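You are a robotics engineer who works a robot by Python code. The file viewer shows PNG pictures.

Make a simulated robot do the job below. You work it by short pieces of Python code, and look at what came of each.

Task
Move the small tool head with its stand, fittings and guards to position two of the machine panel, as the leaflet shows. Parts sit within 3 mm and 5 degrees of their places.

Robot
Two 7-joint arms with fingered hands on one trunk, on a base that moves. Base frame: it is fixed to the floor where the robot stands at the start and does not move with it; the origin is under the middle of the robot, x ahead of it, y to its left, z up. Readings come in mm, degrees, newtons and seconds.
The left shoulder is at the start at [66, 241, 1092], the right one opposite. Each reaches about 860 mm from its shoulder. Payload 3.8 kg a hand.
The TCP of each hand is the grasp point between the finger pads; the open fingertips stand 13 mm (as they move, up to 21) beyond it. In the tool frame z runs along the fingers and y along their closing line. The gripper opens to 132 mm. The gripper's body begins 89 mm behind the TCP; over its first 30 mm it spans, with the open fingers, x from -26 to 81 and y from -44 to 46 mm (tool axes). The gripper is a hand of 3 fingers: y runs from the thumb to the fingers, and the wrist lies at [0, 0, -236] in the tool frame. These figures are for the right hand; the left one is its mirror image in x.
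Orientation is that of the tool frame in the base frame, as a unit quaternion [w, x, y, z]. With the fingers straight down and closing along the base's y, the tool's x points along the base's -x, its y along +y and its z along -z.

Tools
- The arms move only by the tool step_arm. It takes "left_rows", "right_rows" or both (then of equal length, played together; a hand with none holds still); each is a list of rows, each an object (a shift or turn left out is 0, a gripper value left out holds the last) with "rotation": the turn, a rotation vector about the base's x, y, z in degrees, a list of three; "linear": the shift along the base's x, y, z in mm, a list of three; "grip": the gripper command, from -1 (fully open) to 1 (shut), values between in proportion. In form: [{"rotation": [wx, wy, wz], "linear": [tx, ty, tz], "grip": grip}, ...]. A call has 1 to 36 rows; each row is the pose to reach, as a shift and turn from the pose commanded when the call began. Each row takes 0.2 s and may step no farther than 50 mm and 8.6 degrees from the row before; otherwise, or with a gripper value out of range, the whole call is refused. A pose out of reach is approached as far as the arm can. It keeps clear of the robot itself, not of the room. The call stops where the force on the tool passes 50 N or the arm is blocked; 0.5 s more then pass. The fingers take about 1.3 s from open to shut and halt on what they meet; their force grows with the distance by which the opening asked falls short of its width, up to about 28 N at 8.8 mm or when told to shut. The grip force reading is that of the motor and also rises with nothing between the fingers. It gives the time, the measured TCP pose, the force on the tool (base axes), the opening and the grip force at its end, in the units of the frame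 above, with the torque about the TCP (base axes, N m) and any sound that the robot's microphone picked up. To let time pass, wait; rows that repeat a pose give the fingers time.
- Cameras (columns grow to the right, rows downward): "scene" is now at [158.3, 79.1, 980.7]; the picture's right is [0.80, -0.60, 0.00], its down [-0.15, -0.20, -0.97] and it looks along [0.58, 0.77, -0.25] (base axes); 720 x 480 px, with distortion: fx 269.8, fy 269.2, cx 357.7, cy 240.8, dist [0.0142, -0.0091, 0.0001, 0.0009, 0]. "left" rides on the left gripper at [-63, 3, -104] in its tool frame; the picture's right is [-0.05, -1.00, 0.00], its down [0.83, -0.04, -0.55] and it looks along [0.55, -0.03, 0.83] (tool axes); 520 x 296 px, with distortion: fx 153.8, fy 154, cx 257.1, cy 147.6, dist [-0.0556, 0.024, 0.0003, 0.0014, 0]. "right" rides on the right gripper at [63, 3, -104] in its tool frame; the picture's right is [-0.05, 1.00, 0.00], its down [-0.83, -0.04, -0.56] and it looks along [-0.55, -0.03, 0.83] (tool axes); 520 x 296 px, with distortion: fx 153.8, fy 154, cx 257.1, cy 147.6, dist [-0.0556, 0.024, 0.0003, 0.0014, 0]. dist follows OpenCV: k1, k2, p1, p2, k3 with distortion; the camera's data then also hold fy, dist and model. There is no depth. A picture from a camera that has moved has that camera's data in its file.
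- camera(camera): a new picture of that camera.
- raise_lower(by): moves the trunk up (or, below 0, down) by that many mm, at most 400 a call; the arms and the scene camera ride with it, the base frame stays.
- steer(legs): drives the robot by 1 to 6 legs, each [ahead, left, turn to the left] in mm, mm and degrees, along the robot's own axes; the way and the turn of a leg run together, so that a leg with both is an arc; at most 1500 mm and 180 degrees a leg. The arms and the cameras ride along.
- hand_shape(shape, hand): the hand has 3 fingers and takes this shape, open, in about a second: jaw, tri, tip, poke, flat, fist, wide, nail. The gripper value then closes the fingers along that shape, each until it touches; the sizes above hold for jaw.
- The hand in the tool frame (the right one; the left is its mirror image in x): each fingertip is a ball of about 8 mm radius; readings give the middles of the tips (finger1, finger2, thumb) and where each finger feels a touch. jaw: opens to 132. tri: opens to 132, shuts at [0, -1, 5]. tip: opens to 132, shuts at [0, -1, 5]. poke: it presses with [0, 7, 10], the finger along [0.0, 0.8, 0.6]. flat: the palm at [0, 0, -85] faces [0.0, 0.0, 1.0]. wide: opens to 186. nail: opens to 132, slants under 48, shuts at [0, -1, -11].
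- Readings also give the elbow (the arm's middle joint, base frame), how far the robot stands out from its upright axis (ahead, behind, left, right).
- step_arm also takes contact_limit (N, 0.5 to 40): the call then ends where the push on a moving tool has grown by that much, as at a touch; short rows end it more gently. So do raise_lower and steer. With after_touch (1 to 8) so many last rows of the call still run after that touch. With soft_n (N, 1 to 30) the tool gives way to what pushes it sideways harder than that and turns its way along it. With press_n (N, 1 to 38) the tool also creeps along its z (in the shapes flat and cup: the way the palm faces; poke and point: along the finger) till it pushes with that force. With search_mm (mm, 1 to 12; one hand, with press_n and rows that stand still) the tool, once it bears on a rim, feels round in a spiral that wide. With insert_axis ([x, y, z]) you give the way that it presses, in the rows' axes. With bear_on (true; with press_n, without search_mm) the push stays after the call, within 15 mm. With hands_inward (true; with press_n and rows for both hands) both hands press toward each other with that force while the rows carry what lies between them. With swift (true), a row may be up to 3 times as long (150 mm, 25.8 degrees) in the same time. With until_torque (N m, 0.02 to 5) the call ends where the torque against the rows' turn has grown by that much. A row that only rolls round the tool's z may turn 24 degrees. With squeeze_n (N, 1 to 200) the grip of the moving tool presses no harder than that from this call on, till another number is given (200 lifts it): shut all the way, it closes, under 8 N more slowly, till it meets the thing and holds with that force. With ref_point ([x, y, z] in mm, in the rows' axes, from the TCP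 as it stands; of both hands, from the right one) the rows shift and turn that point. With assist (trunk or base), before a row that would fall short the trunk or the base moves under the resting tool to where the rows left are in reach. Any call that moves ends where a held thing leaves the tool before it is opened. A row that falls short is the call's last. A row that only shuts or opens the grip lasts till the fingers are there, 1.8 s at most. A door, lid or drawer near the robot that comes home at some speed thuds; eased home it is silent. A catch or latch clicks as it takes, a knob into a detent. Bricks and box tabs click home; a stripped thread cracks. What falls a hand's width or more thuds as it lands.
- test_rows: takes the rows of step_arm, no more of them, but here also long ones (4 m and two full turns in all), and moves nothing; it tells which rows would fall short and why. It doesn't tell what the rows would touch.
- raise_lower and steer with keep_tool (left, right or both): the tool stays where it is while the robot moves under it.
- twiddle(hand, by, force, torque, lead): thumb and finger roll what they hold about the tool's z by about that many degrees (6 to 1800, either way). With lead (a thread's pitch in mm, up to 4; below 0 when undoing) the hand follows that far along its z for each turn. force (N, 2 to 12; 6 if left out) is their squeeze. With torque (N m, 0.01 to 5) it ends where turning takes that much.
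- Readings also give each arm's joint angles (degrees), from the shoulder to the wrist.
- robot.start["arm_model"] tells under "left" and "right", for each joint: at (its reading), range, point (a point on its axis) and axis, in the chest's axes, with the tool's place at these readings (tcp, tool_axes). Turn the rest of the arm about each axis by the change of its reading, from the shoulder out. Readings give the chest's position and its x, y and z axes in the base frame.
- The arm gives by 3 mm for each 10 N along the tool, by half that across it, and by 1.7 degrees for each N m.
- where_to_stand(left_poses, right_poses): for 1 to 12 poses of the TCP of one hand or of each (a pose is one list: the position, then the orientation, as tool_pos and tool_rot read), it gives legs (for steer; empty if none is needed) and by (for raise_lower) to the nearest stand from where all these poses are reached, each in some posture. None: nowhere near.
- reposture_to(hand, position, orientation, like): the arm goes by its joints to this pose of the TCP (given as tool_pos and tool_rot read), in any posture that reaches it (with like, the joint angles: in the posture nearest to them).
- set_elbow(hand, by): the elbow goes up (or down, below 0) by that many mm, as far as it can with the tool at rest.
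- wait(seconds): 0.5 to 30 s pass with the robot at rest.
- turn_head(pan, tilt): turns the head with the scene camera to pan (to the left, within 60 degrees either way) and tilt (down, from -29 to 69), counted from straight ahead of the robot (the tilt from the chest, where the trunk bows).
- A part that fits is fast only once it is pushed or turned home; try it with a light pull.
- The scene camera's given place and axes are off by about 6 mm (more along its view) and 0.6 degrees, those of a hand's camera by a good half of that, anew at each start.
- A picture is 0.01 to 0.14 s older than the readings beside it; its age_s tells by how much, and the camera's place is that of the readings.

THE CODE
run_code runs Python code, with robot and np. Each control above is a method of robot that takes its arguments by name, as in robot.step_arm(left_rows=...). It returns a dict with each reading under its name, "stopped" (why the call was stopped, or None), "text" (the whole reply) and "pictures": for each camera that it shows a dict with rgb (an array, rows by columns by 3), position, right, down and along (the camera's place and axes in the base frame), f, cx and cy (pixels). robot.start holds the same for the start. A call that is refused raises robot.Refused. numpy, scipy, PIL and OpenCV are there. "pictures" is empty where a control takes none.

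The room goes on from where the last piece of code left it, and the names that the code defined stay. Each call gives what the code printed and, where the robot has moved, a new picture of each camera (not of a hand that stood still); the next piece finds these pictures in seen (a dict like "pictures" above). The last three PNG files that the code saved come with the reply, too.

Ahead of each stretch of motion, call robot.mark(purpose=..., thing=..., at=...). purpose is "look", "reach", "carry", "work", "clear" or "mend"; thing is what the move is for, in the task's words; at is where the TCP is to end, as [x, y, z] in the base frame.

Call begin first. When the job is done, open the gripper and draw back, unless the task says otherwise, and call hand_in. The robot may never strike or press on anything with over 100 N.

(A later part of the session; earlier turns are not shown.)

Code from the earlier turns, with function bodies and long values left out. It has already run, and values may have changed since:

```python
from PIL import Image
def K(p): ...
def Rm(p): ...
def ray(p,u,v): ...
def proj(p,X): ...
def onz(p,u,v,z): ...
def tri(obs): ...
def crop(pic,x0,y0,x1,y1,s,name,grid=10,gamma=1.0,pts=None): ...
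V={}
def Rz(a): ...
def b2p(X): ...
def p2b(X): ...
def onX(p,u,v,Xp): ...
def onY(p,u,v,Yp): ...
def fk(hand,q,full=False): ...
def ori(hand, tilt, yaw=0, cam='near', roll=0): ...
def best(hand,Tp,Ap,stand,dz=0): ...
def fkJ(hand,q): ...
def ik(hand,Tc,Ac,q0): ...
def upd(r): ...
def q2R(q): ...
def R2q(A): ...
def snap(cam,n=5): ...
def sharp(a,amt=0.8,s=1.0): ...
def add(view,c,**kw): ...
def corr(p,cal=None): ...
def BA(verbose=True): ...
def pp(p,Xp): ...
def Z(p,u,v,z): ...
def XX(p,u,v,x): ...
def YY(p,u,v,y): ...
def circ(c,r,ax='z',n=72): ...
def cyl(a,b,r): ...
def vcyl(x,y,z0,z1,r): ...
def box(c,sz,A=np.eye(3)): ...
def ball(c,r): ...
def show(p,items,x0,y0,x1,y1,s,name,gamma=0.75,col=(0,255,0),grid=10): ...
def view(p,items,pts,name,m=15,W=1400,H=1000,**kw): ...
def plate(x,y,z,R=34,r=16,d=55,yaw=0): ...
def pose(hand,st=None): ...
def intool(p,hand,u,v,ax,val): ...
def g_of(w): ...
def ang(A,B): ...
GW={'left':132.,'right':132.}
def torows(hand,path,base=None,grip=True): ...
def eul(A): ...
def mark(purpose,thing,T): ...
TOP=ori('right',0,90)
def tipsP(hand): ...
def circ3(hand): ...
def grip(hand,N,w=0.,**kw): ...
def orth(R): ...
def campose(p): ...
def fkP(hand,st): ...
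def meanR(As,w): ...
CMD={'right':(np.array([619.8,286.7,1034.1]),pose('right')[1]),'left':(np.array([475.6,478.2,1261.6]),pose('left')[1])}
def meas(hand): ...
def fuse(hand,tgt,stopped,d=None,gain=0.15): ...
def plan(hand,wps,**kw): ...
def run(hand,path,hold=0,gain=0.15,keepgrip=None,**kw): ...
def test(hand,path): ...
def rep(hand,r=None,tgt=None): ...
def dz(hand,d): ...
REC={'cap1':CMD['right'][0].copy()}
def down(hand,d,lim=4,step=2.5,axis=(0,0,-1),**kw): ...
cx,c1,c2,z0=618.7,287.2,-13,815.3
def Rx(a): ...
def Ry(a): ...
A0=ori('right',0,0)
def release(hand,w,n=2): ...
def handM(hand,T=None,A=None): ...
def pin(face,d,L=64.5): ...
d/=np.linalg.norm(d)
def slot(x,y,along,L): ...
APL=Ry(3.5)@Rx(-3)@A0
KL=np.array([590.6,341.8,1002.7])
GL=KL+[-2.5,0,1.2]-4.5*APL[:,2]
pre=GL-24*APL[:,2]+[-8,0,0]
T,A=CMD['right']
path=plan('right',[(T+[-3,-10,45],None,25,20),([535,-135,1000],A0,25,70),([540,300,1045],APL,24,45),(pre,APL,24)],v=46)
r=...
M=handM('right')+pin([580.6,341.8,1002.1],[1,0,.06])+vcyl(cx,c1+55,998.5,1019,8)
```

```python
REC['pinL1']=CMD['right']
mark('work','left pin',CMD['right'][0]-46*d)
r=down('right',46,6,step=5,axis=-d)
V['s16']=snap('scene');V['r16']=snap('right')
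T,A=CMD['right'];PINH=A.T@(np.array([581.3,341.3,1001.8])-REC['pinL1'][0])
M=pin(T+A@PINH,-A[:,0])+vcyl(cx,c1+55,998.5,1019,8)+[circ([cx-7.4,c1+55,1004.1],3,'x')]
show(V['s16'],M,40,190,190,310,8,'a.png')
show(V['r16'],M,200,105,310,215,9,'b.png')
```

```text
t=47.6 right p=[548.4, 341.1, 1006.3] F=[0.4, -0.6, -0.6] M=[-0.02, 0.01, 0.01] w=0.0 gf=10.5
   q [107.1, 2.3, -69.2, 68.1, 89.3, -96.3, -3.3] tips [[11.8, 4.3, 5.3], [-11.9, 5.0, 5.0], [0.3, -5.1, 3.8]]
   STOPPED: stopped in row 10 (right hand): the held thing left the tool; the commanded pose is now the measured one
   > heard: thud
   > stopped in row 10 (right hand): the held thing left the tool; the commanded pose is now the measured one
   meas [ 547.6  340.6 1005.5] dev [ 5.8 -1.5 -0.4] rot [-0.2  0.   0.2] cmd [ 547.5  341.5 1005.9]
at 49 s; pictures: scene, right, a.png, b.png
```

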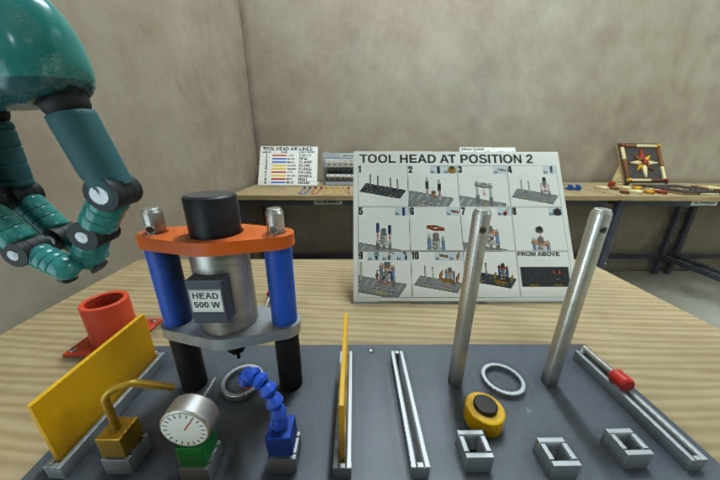

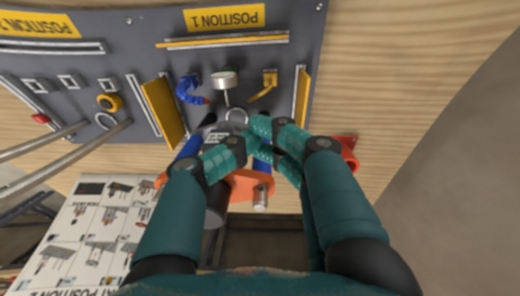

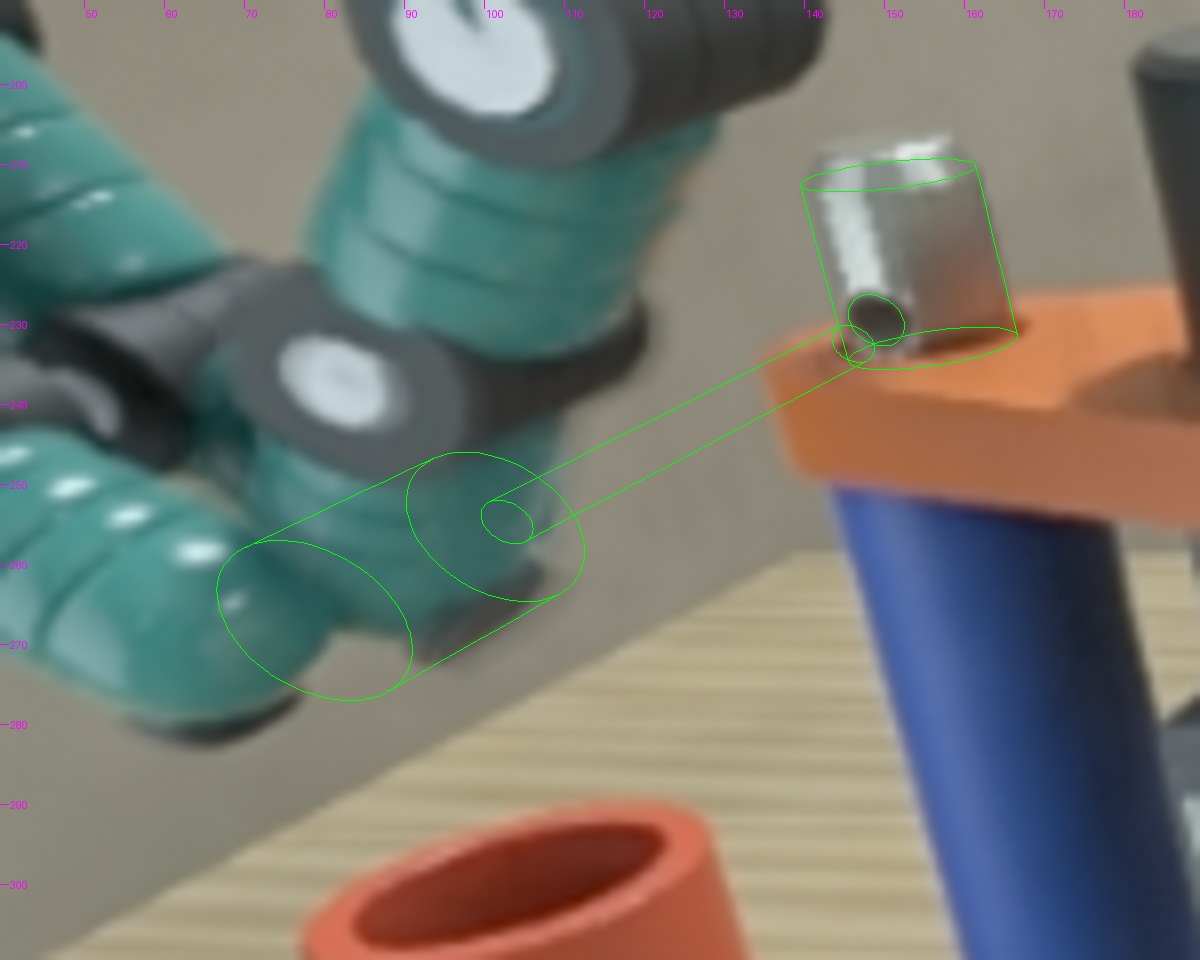

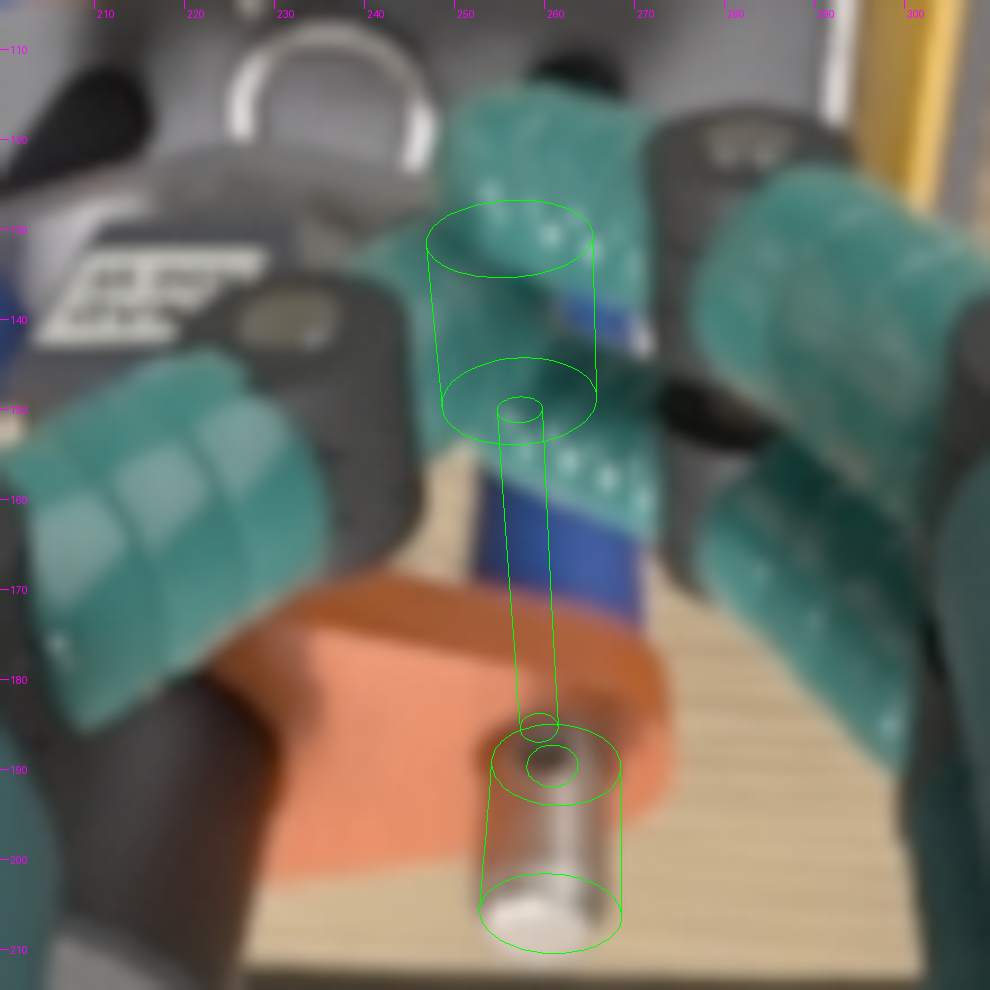

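```python
V['s17']=snap('scene');V['r17']=snap('right');V['l17']=snap('left')
crop(V['s17'],160,240,370,420,6,'a.png',10,0.7)
crop(V['r17'],20,0,420,240,3.7,'b.png',20,0.8)
crop(V['l17'],170,0,450,120,5,'c.png',20,0.8)
```

```text
at 51 s; pictures: a.png, b.png, c.png
```

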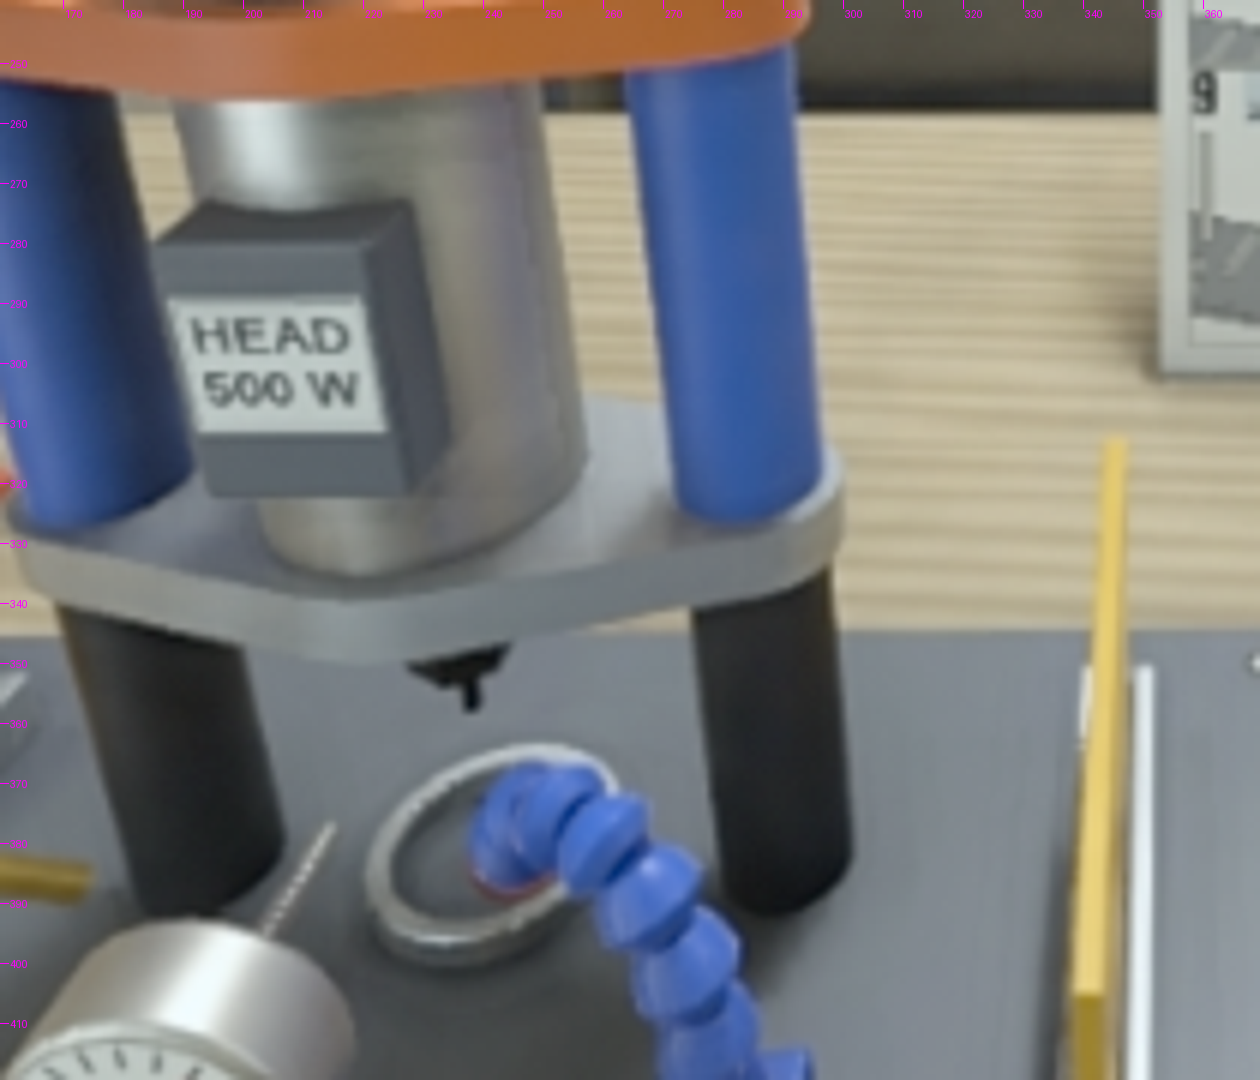

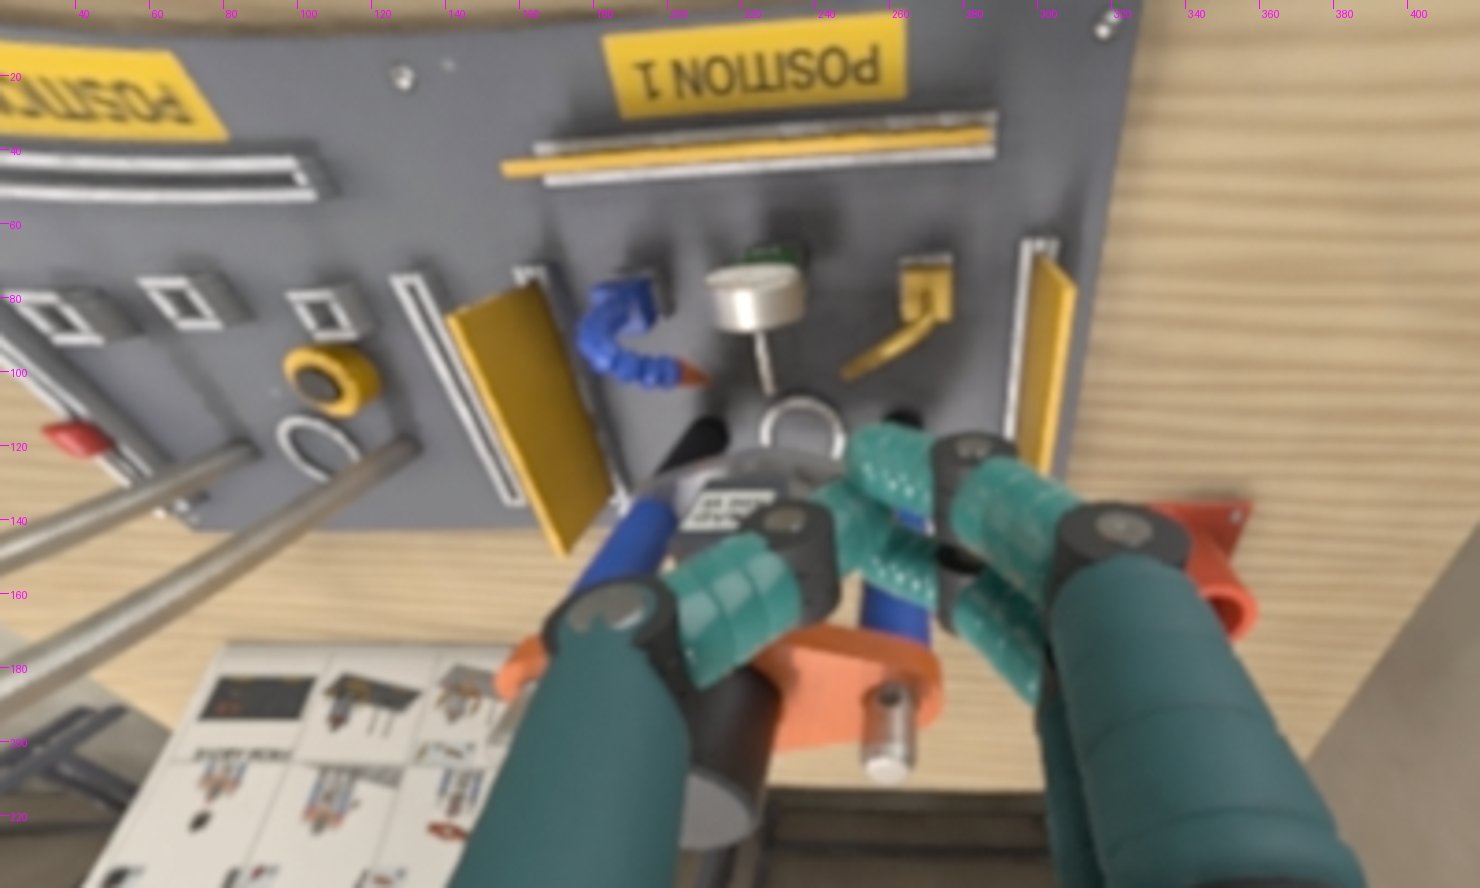

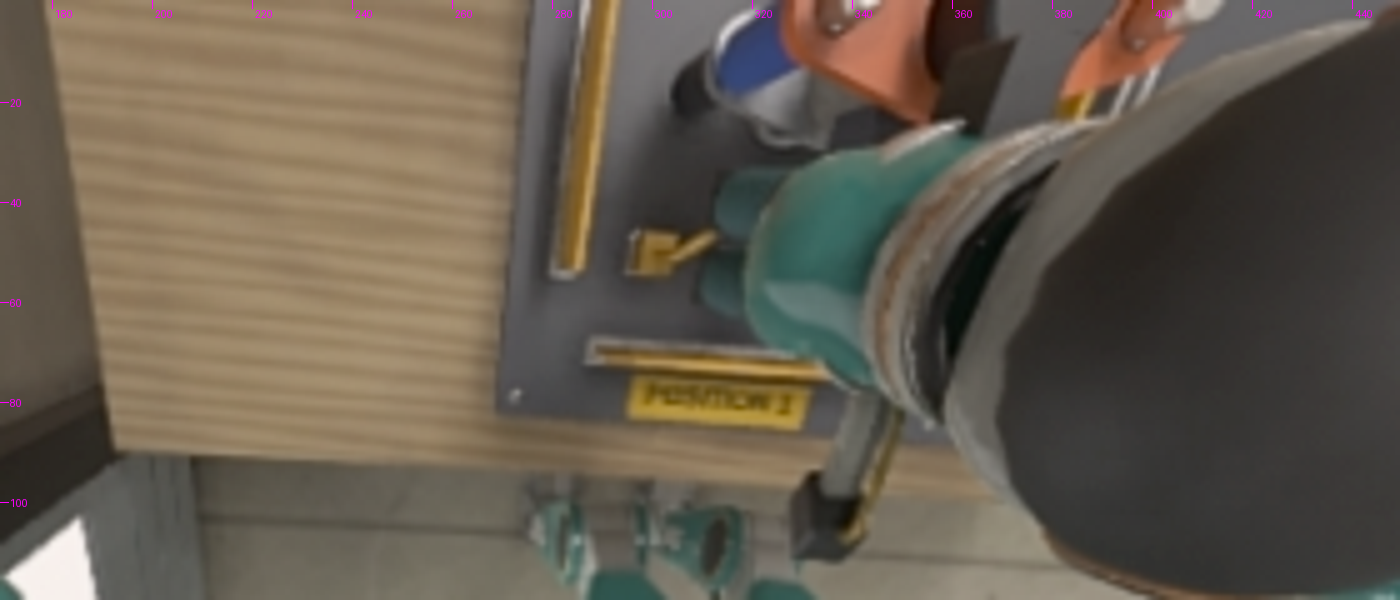

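```python
V['s18']=snap('scene')
ims=[]
for p in (V['s15'],V['s16'],seen.get('scene',V['s16']),V['s18']):
    ims.append(np.array(Image.fromarray(p['rgb'][250:350,180:370]).resize((760,400),Image.BICUBIC)))
Image.fromarray(np.r_[np.c_['1',ims[0],ims[1]],np.c_['1',ims[2],ims[3]]]).save('a.png')
df=np.abs(V['s18']['rgb'].astype(int)-V['s15']['rgb']).max(2)
Image.fromarray(np.clip(df*5,0,255).astype(np.uint8)).resize((1440,960)).save('b.png')
crop(V['r16'],100,120,380,260,5,'c.png',20,0.8)
print(Z(V['s16'],268,298,806))
```

```text
[818.9 319.8 806. ]
at 51 s; pictures: a.png, b.png, c.png
```

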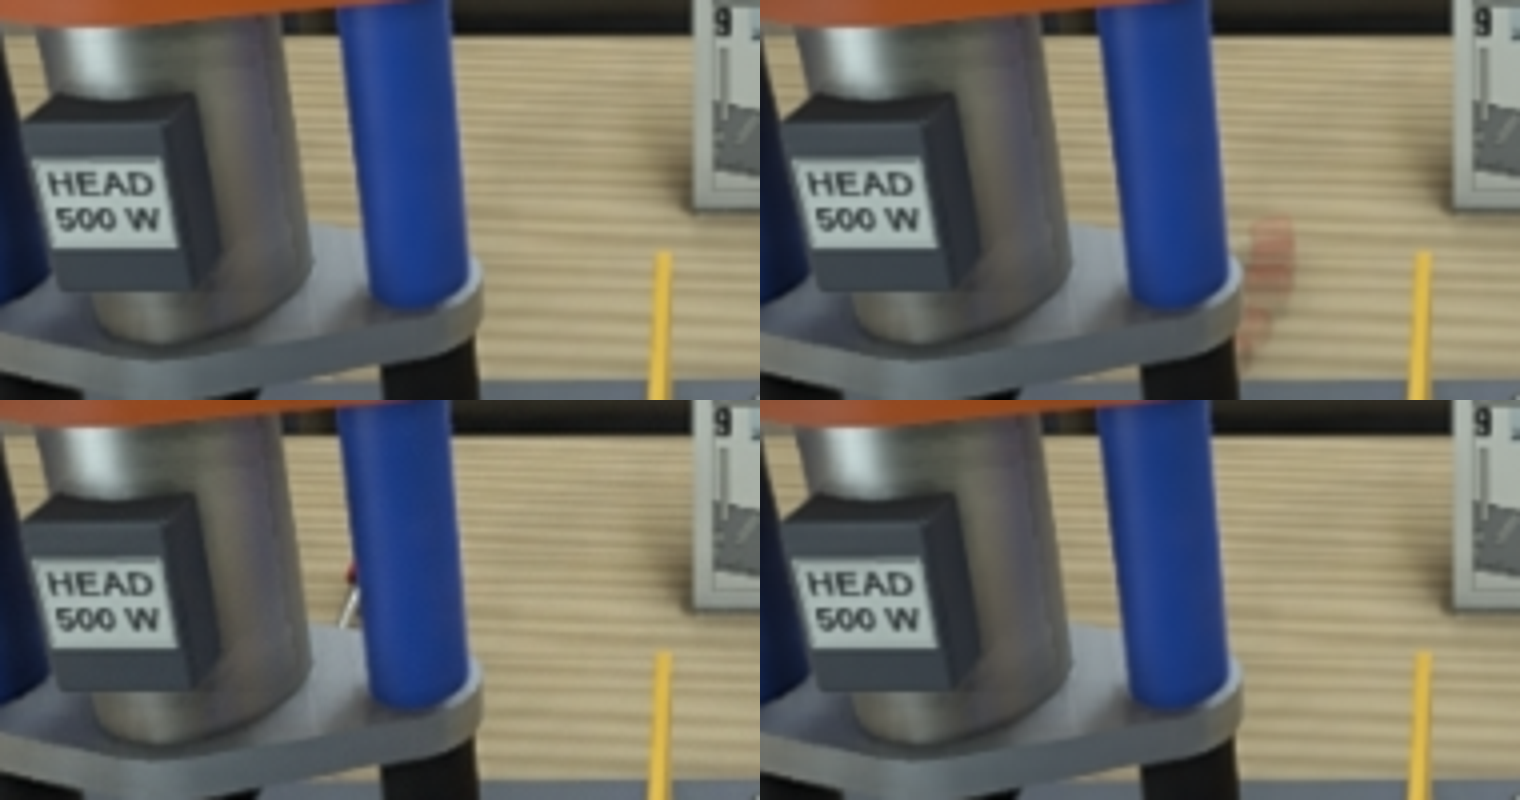

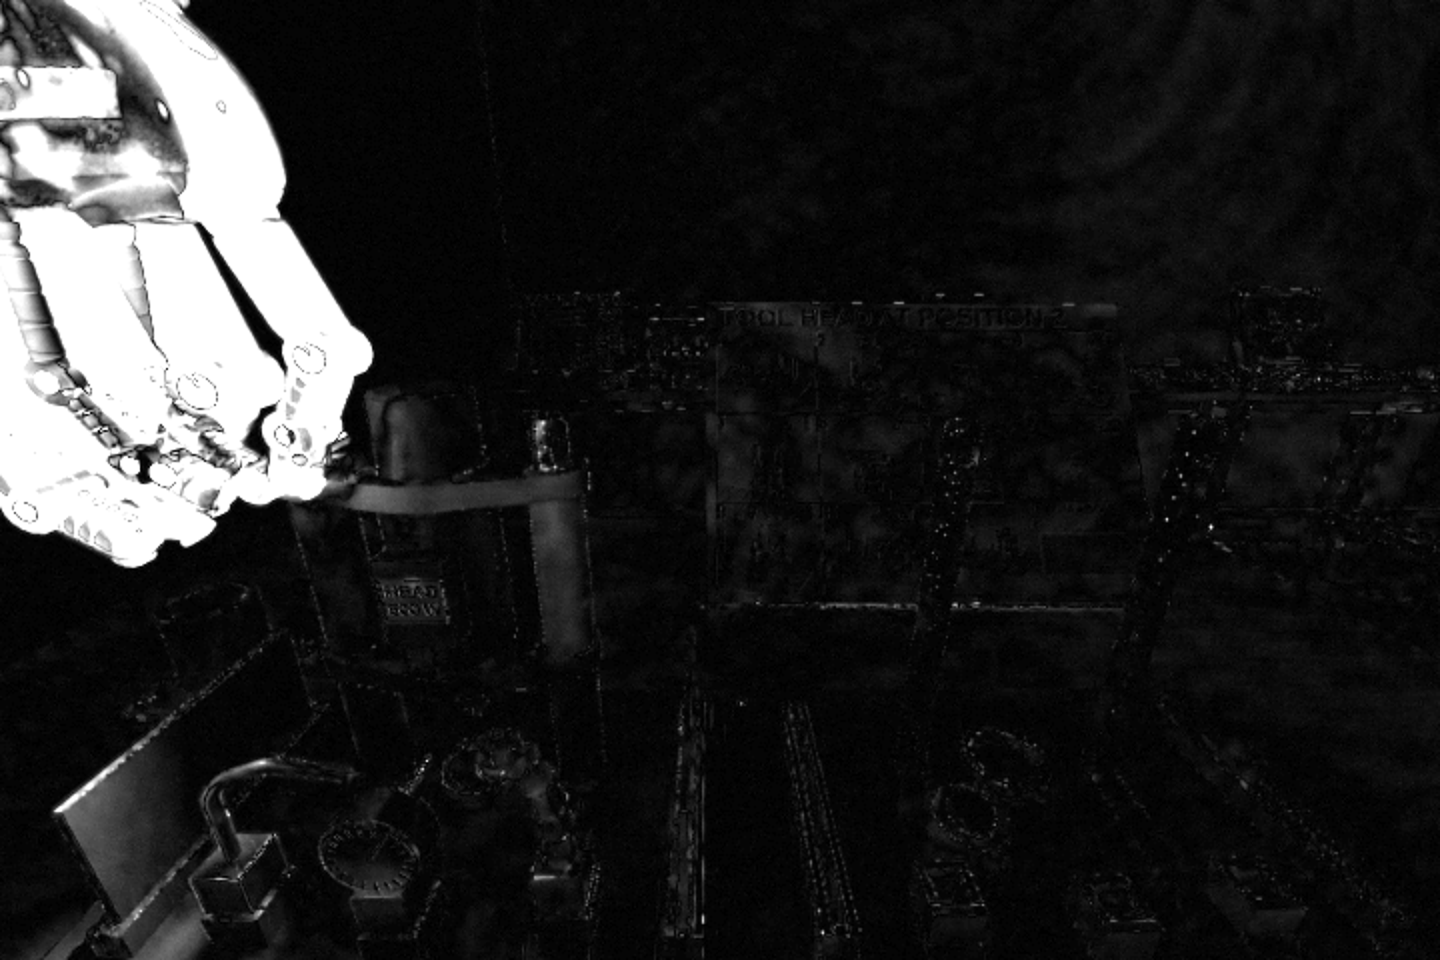

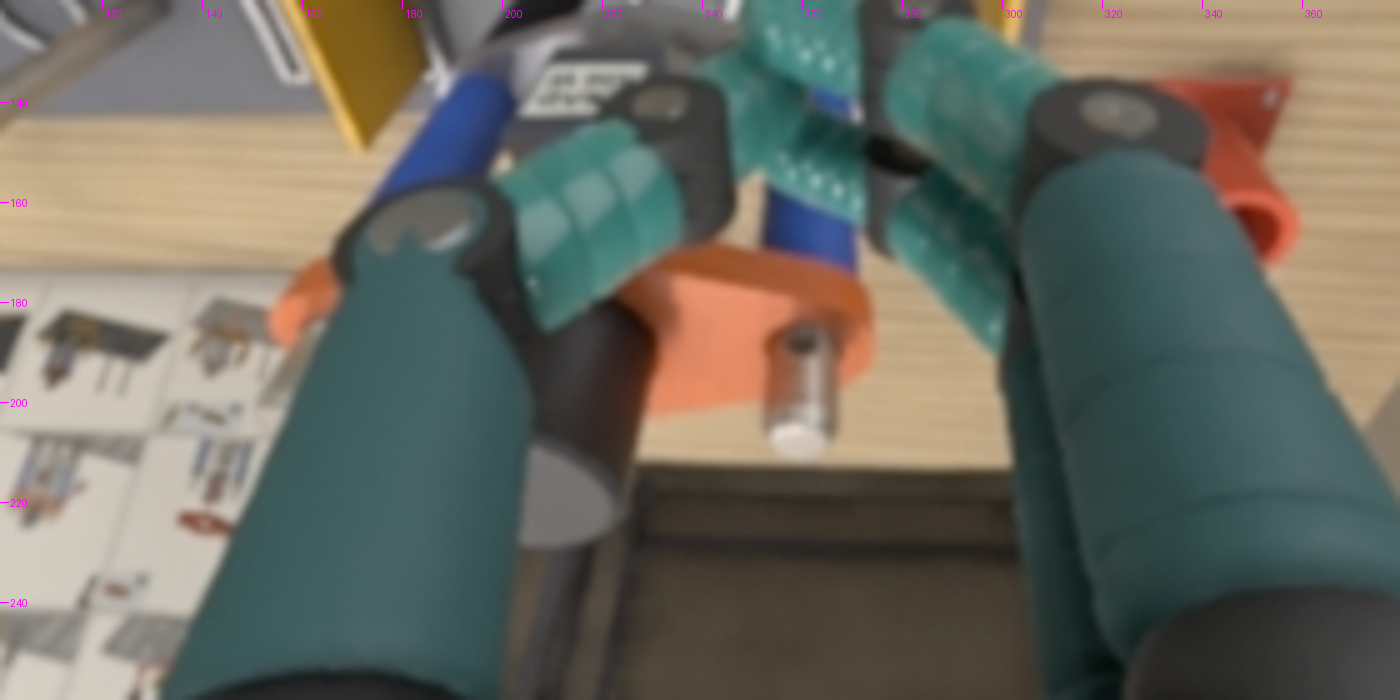

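```python
G=np.array([618.9,287.2,997.5])
path=plan('right',[([555,330,1062],ori('right',0,25),45,25),([612,292,1070],TOP,80,25),([618.9,287.2,1040],TOP,80,15),(G,TOP,78)],v=36)
test('right',path)
mark('reach','orange top plate',G)
r=run('right',path,gain=.3)
V['s19']=snap('scene');V['r19']=snap('right')
M=handM('right')+plate(cx,c1,999,31,16.3)+plate(cx,c1,987,31,16.3)+vcyl(cx,c1,999,1034.5,21)
show(V['s19'],M,110,150,310,290,6.5,'a.png')
show(V['r19'],M,60,0,400,220,4.3,'b.png')
```

```text
19 rows: every row is in reach
t=54.7 right p=[620.9, 287.2, 997.6] F=[0.4, 0.1, -0.2] M=[-0.05, -0.06, 0.0] w=79.0 gf=0.1
   q [101.5, 9.6, -67.0, 63.1, 88.4, -95.6, -106.6] tips [[12.1, 46.9, 4.9], [-11.9, 47.2, 5.0], [-0.6, -47.7, 3.8]]
   meas [619.9 287.7 997.1] dev [ 1.   0.5 -0.4] rot [-0.   0.3  0. ] cmd [619.2 287.4 997.4]
at 55 s; pictures: scene, right, a.png, b.png
```

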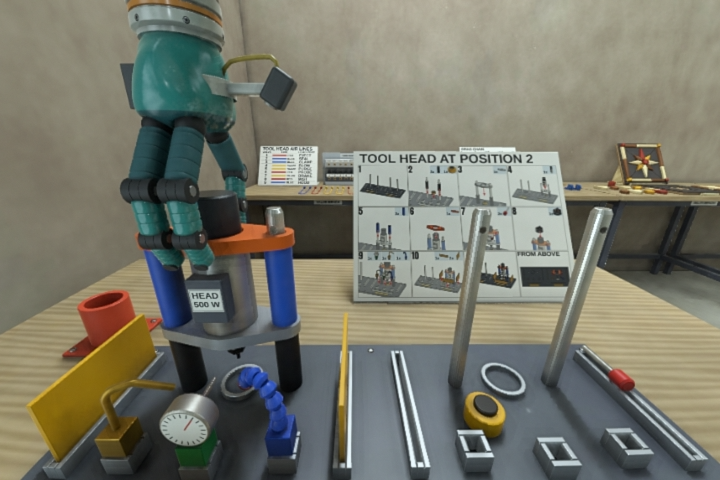

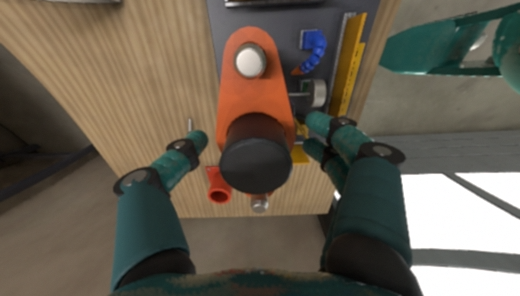

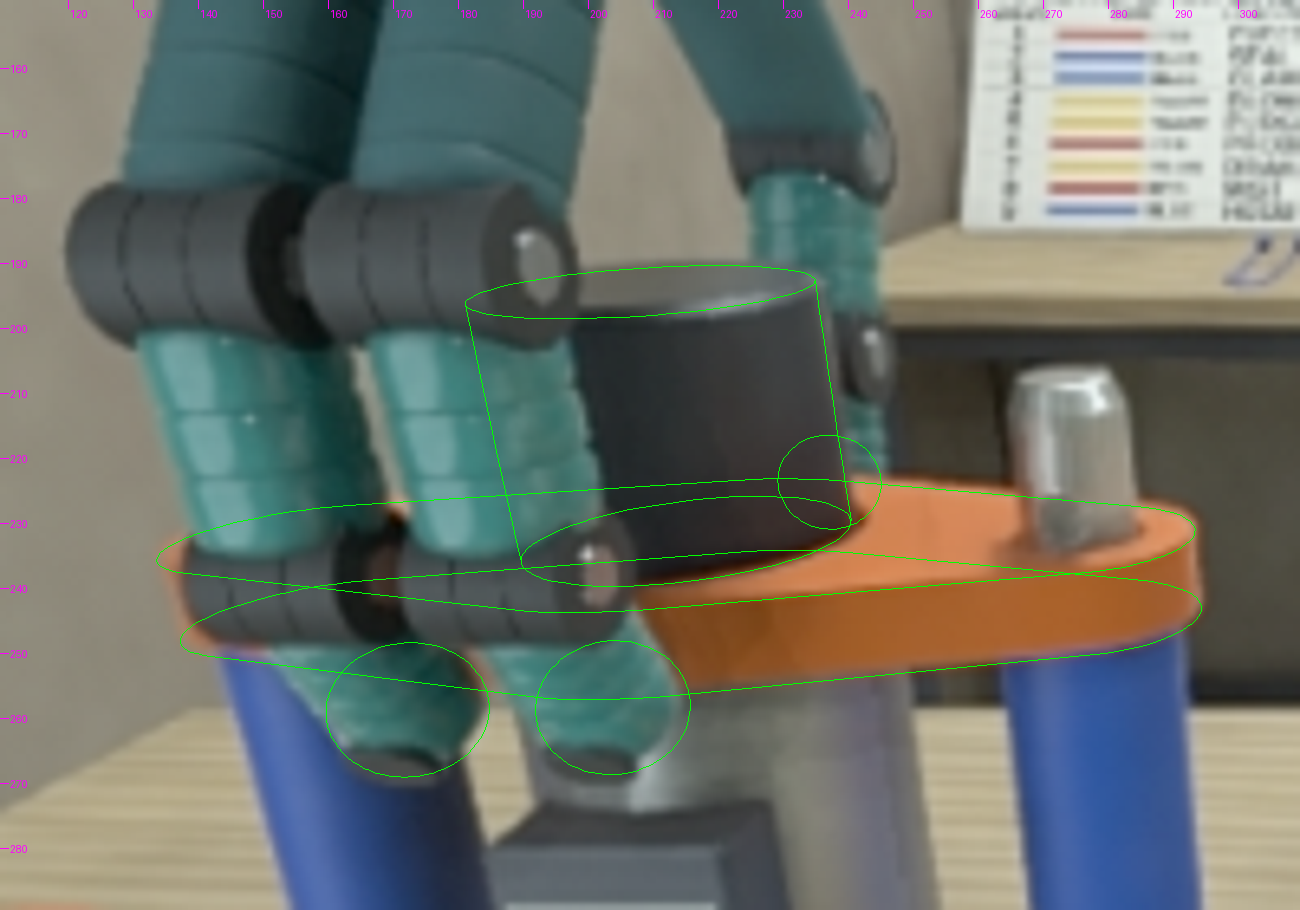

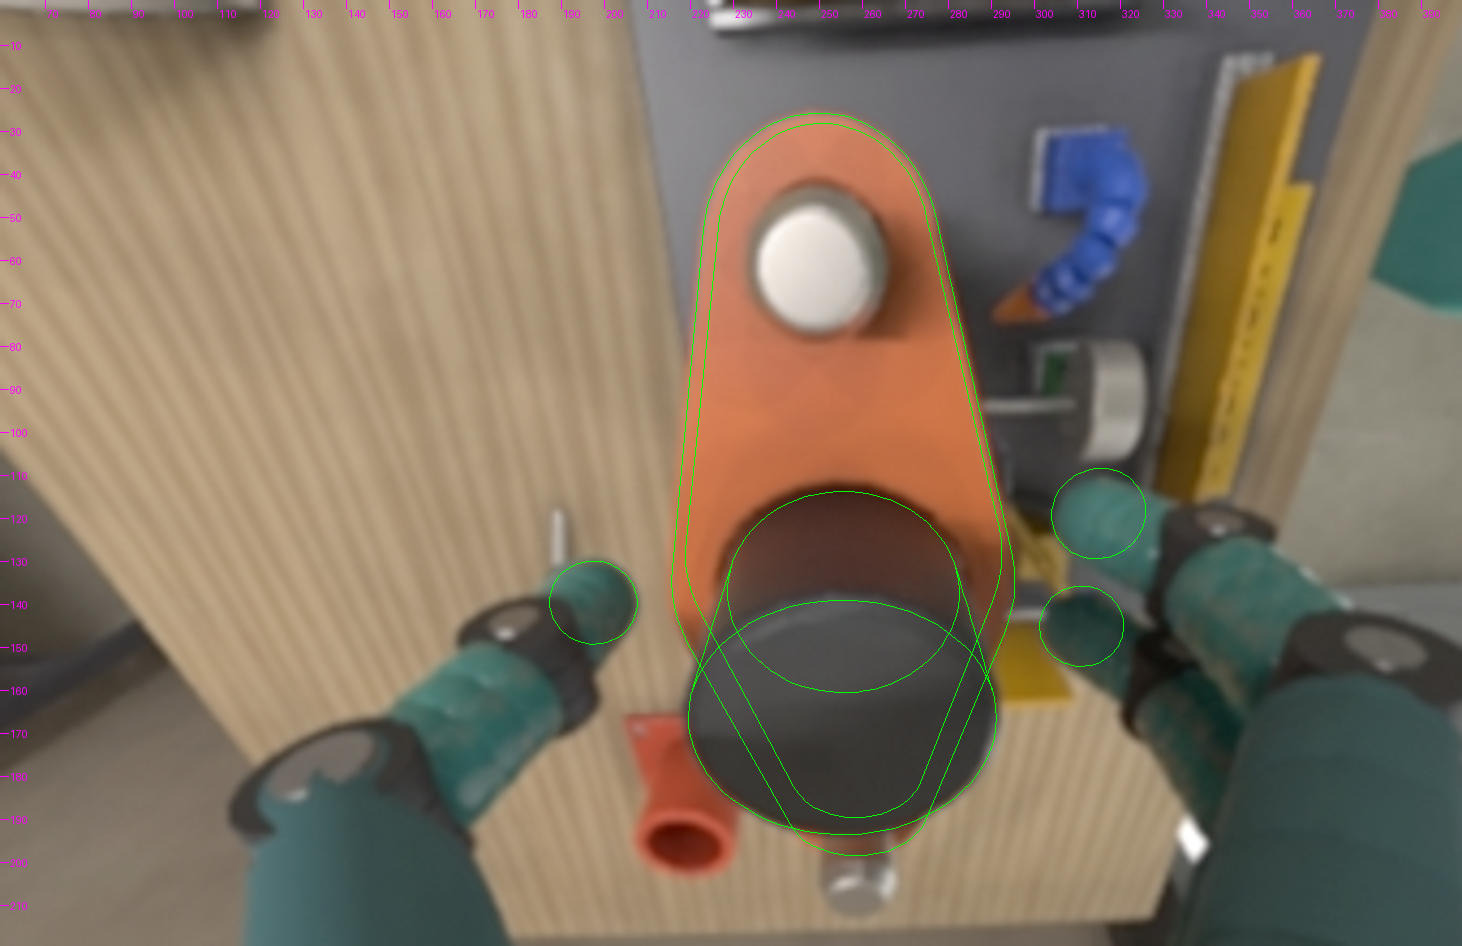

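```python
print('pin tip',Z(V['r19'],189.3,118,802))
r=grip('right',18)
V['r20']=snap('right');V['s20']=snap('scene')
REC['or1']=CMD['right']
show(V['r20'],M[3:],150,0,360,220,4.5,'b.png')
```

```text
pin tip [762.2 342.6 802. ]
t=56.2 right p=[620.9, 287.4, 997.5] F=[0.4, -0.5, 0.1] M=[-0.02, -0.01, -0.02] w=54.7 gf=18.2
   q [101.5, 9.6, -67.0, 63.1, 88.4, -95.5, -106.6] tips [[12.3, 34.7, 5.1], [-11.9, 33.8, 5.8], [-0.3, -37.1, 3.3]]
   > right_mean force: [-0.26, -0.3, -0.13]
   > right_touch: [[10.9, 29.1, 5.0], [-10.8, 29.6, 5.1], [1.1, -31.2, 4.4]]
at 56 s; pictures: scene, right, b.png
```

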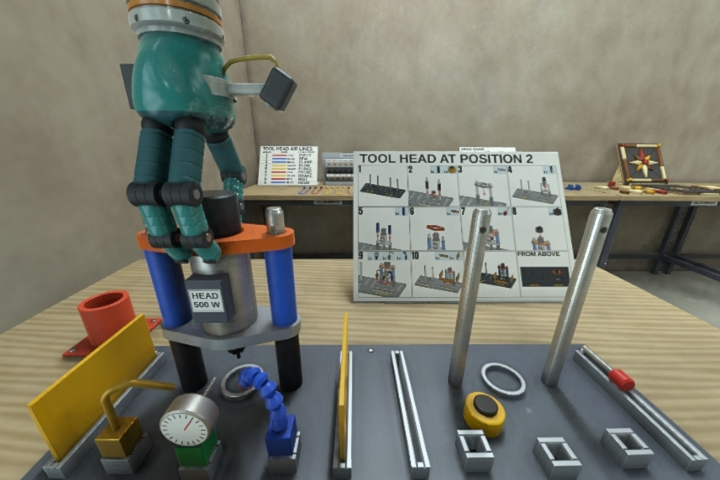

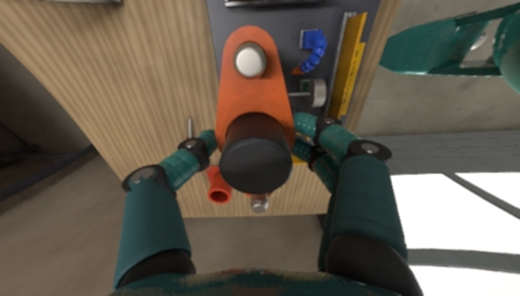

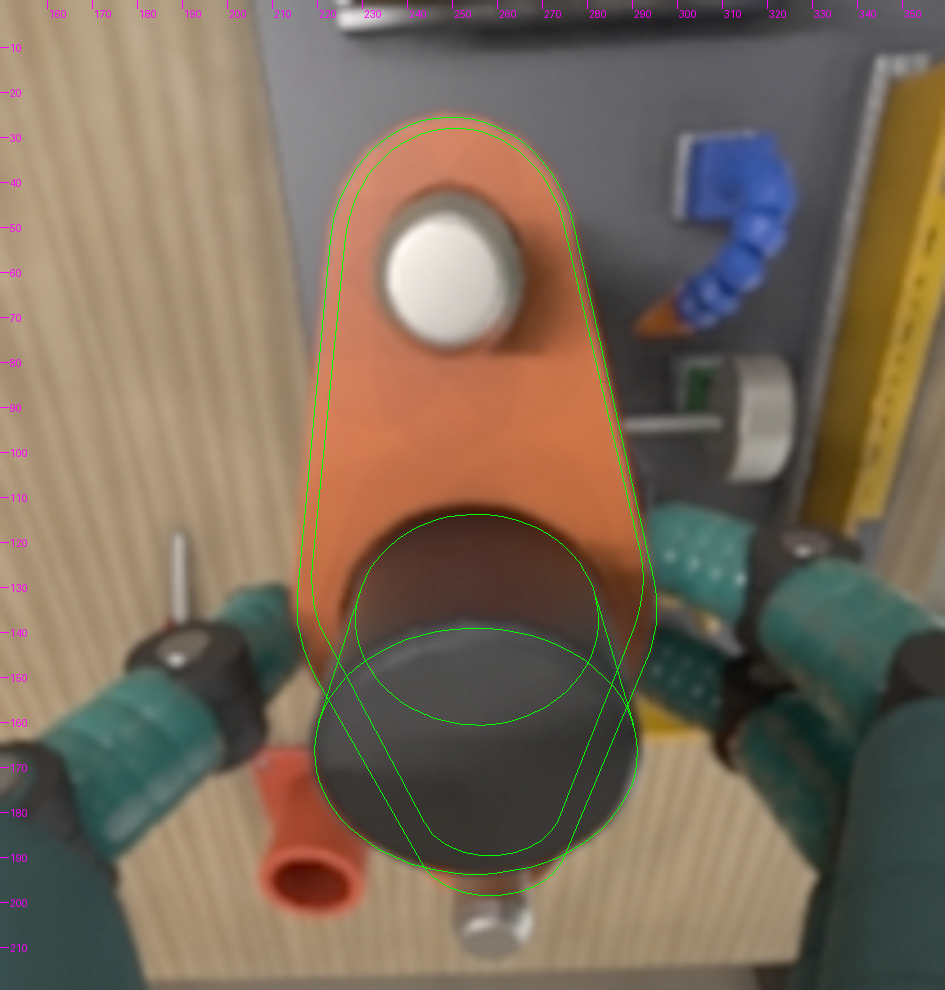

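```python
mark('carry','orange top plate',[484.5,-47,840])
r=run('right',plan('right',[(dz('right',58),TOP)],v=11),hold=1)
V['s21']=snap('scene');V['r21']=snap('right')
T,A=CMD['right'];off=np.array([cx,c1,993])-REC['or1'][0];print(off)
def plateM(c,yaw=0,rh=22.5):
    c=np.array(c,float);R=Rz(np.radians(yaw))
    return plate(c[0],c[1],c[2]+6,31,16.3,yaw=yaw)+plate(c[0],c[1],c[2]-6,31,16.3,yaw=yaw)+[circ(c+[0,0,6],rh),circ(c+R@[0,55,6],9),circ(c+R@[0,-55,6],9)]
M=plateM(T+off)+vcyl(cx,c1,987,1034.5,21)+vcyl(cx,c1-55,987,1019,8)+vcyl(cx,c1+55,987,1019,8)
show(V['s21'],M,100,110,310,270,6.5,'a.png')
show(V['r21'],M,150,0,360,220,4.5,'b.png')
```

```text
t=58.0 right p=[621.3, 286.5, 1057.6] F=[0.5, -0.2, -1.6] M=[0.01, 0.03, 0.0] w=54.3 gf=18.2
   q [106.5, 10.5, -63.1, 61.0, 91.1, -100.7, -107.5] tips [[12.3, 34.7, 5.1], [-11.9, 33.8, 5.8], [-0.3, -37.1, 3.3]]
   > right_touch: [[10.6, 28.6, 4.9], [-9.5, 29.6, 5.1], [1.2, -31.1, 3.5]]
   meas [ 620.4  286.7 1056.6] dev [ 1.2 -0.6  1.2] rot [-0.   0.2 -0. ] cmd [ 619.4  287.3 1055.6]
[-0.5 -0.2 -4.4]
at 58 s; pictures: scene, right, a.png, b.png
```

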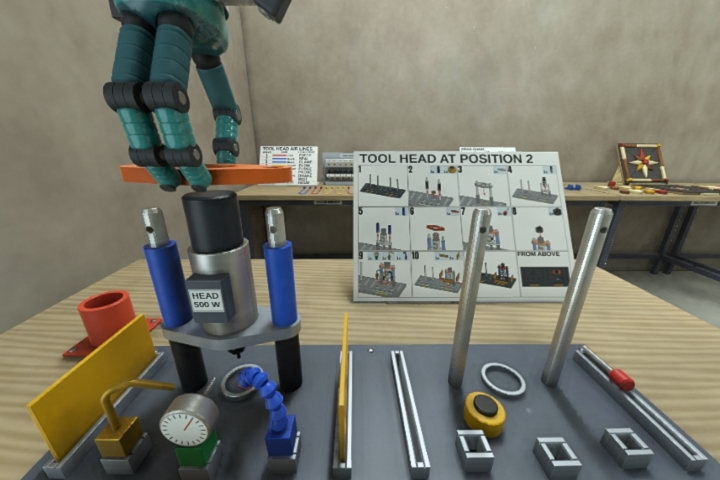

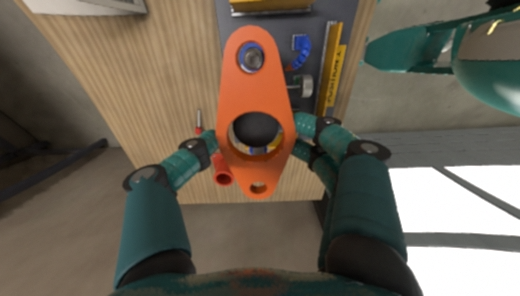

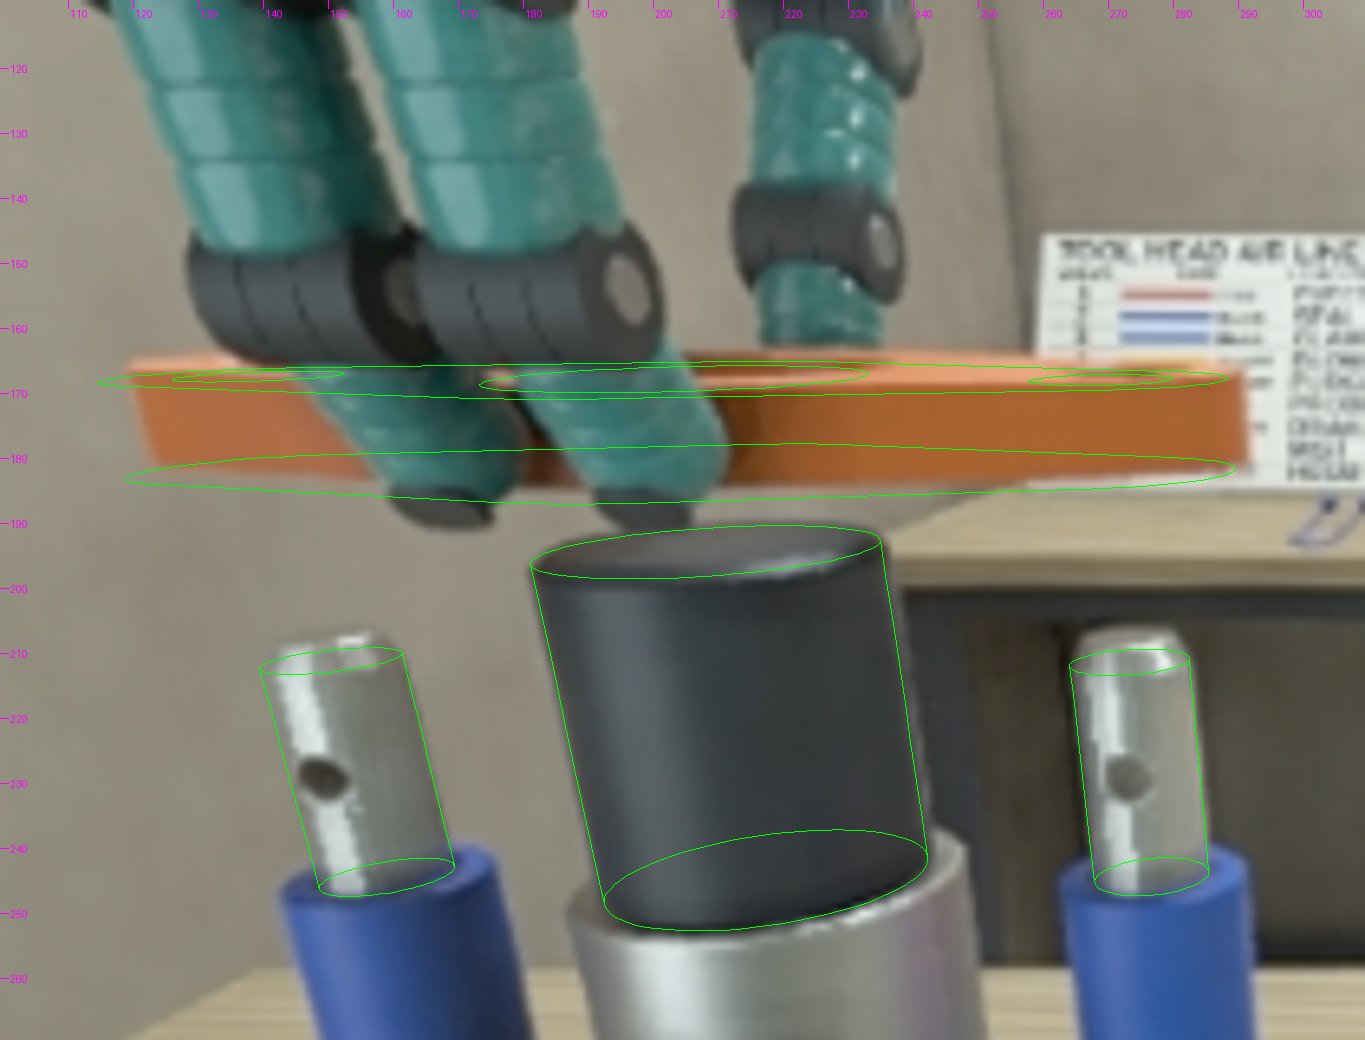

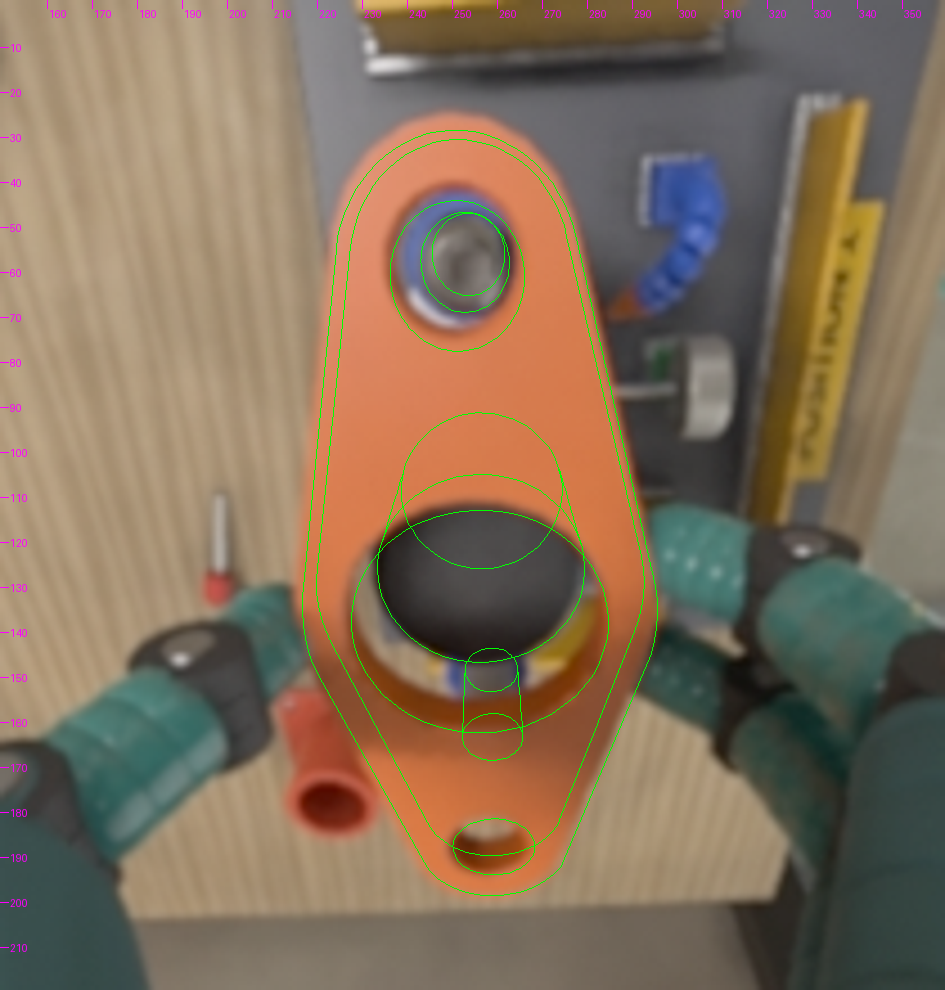

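```python
Tp=np.array([484.6,-47,839.5])
path=plan('right',[([590,250,1066],TOP,None,30),([500,20,1020],TOP,None,90),([484.6,-47,900],TOP,None,45),(Tp+[0,0,9],TOP)],v=42)
test('right',path)
r=run('right',path,gain=.3)
V['r22']=snap('right');T,A=CMD['right']
def sock(x,y): return box([x,y,834-9.3],[21,21,18.6])+box([x,y,834],[12,12,0])
def slot(x,y,along,L): return box([x,y,829-6.8],[L,14,13.6] if along=='x' else [14,L,13.6])+box([x,y,829],[L-8,6,0] if along=='x' else [6,L-8,0])
SOCK={'L':(538.3,68.5),'M':(532,0),'R':(538.6,-68.2)}
M2=slot(484.2,-13,'y',192)+sum([sock(x,c2+y) for x,y in SOCK.values()],[])
show(V['r22'],plateM(T+off)+M2,130,0,390,230,4.3,'b.png')
```

```text
15 rows: every row is in reach
t=61.4 right p=[485.5, -46.8, 849.7] F=[-0.4, 0.3, -1.2] M=[0.01, 0.01, -0.05] w=53.8 gf=17.8
   q [62.6, 67.5, -69.4, 131.2, 72.6, -81.8, -102.7] tips [[12.3, 34.7, 5.1], [-11.9, 33.8, 5.8], [-0.3, -37.1, 3.3]]
   > right_touch: [[10.6, 29.2, 4.5], [-10.7, 28.3, 5.4], [1.6, -31.1, 4.0]]
   meas [484.4 -47.  848.9] dev [-0.2  0.   0.4] rot [ 0.1 -0.   0. ] cmd [484.5 -47.  848.6]
at 61 s; pictures: scene, right, b.png
```

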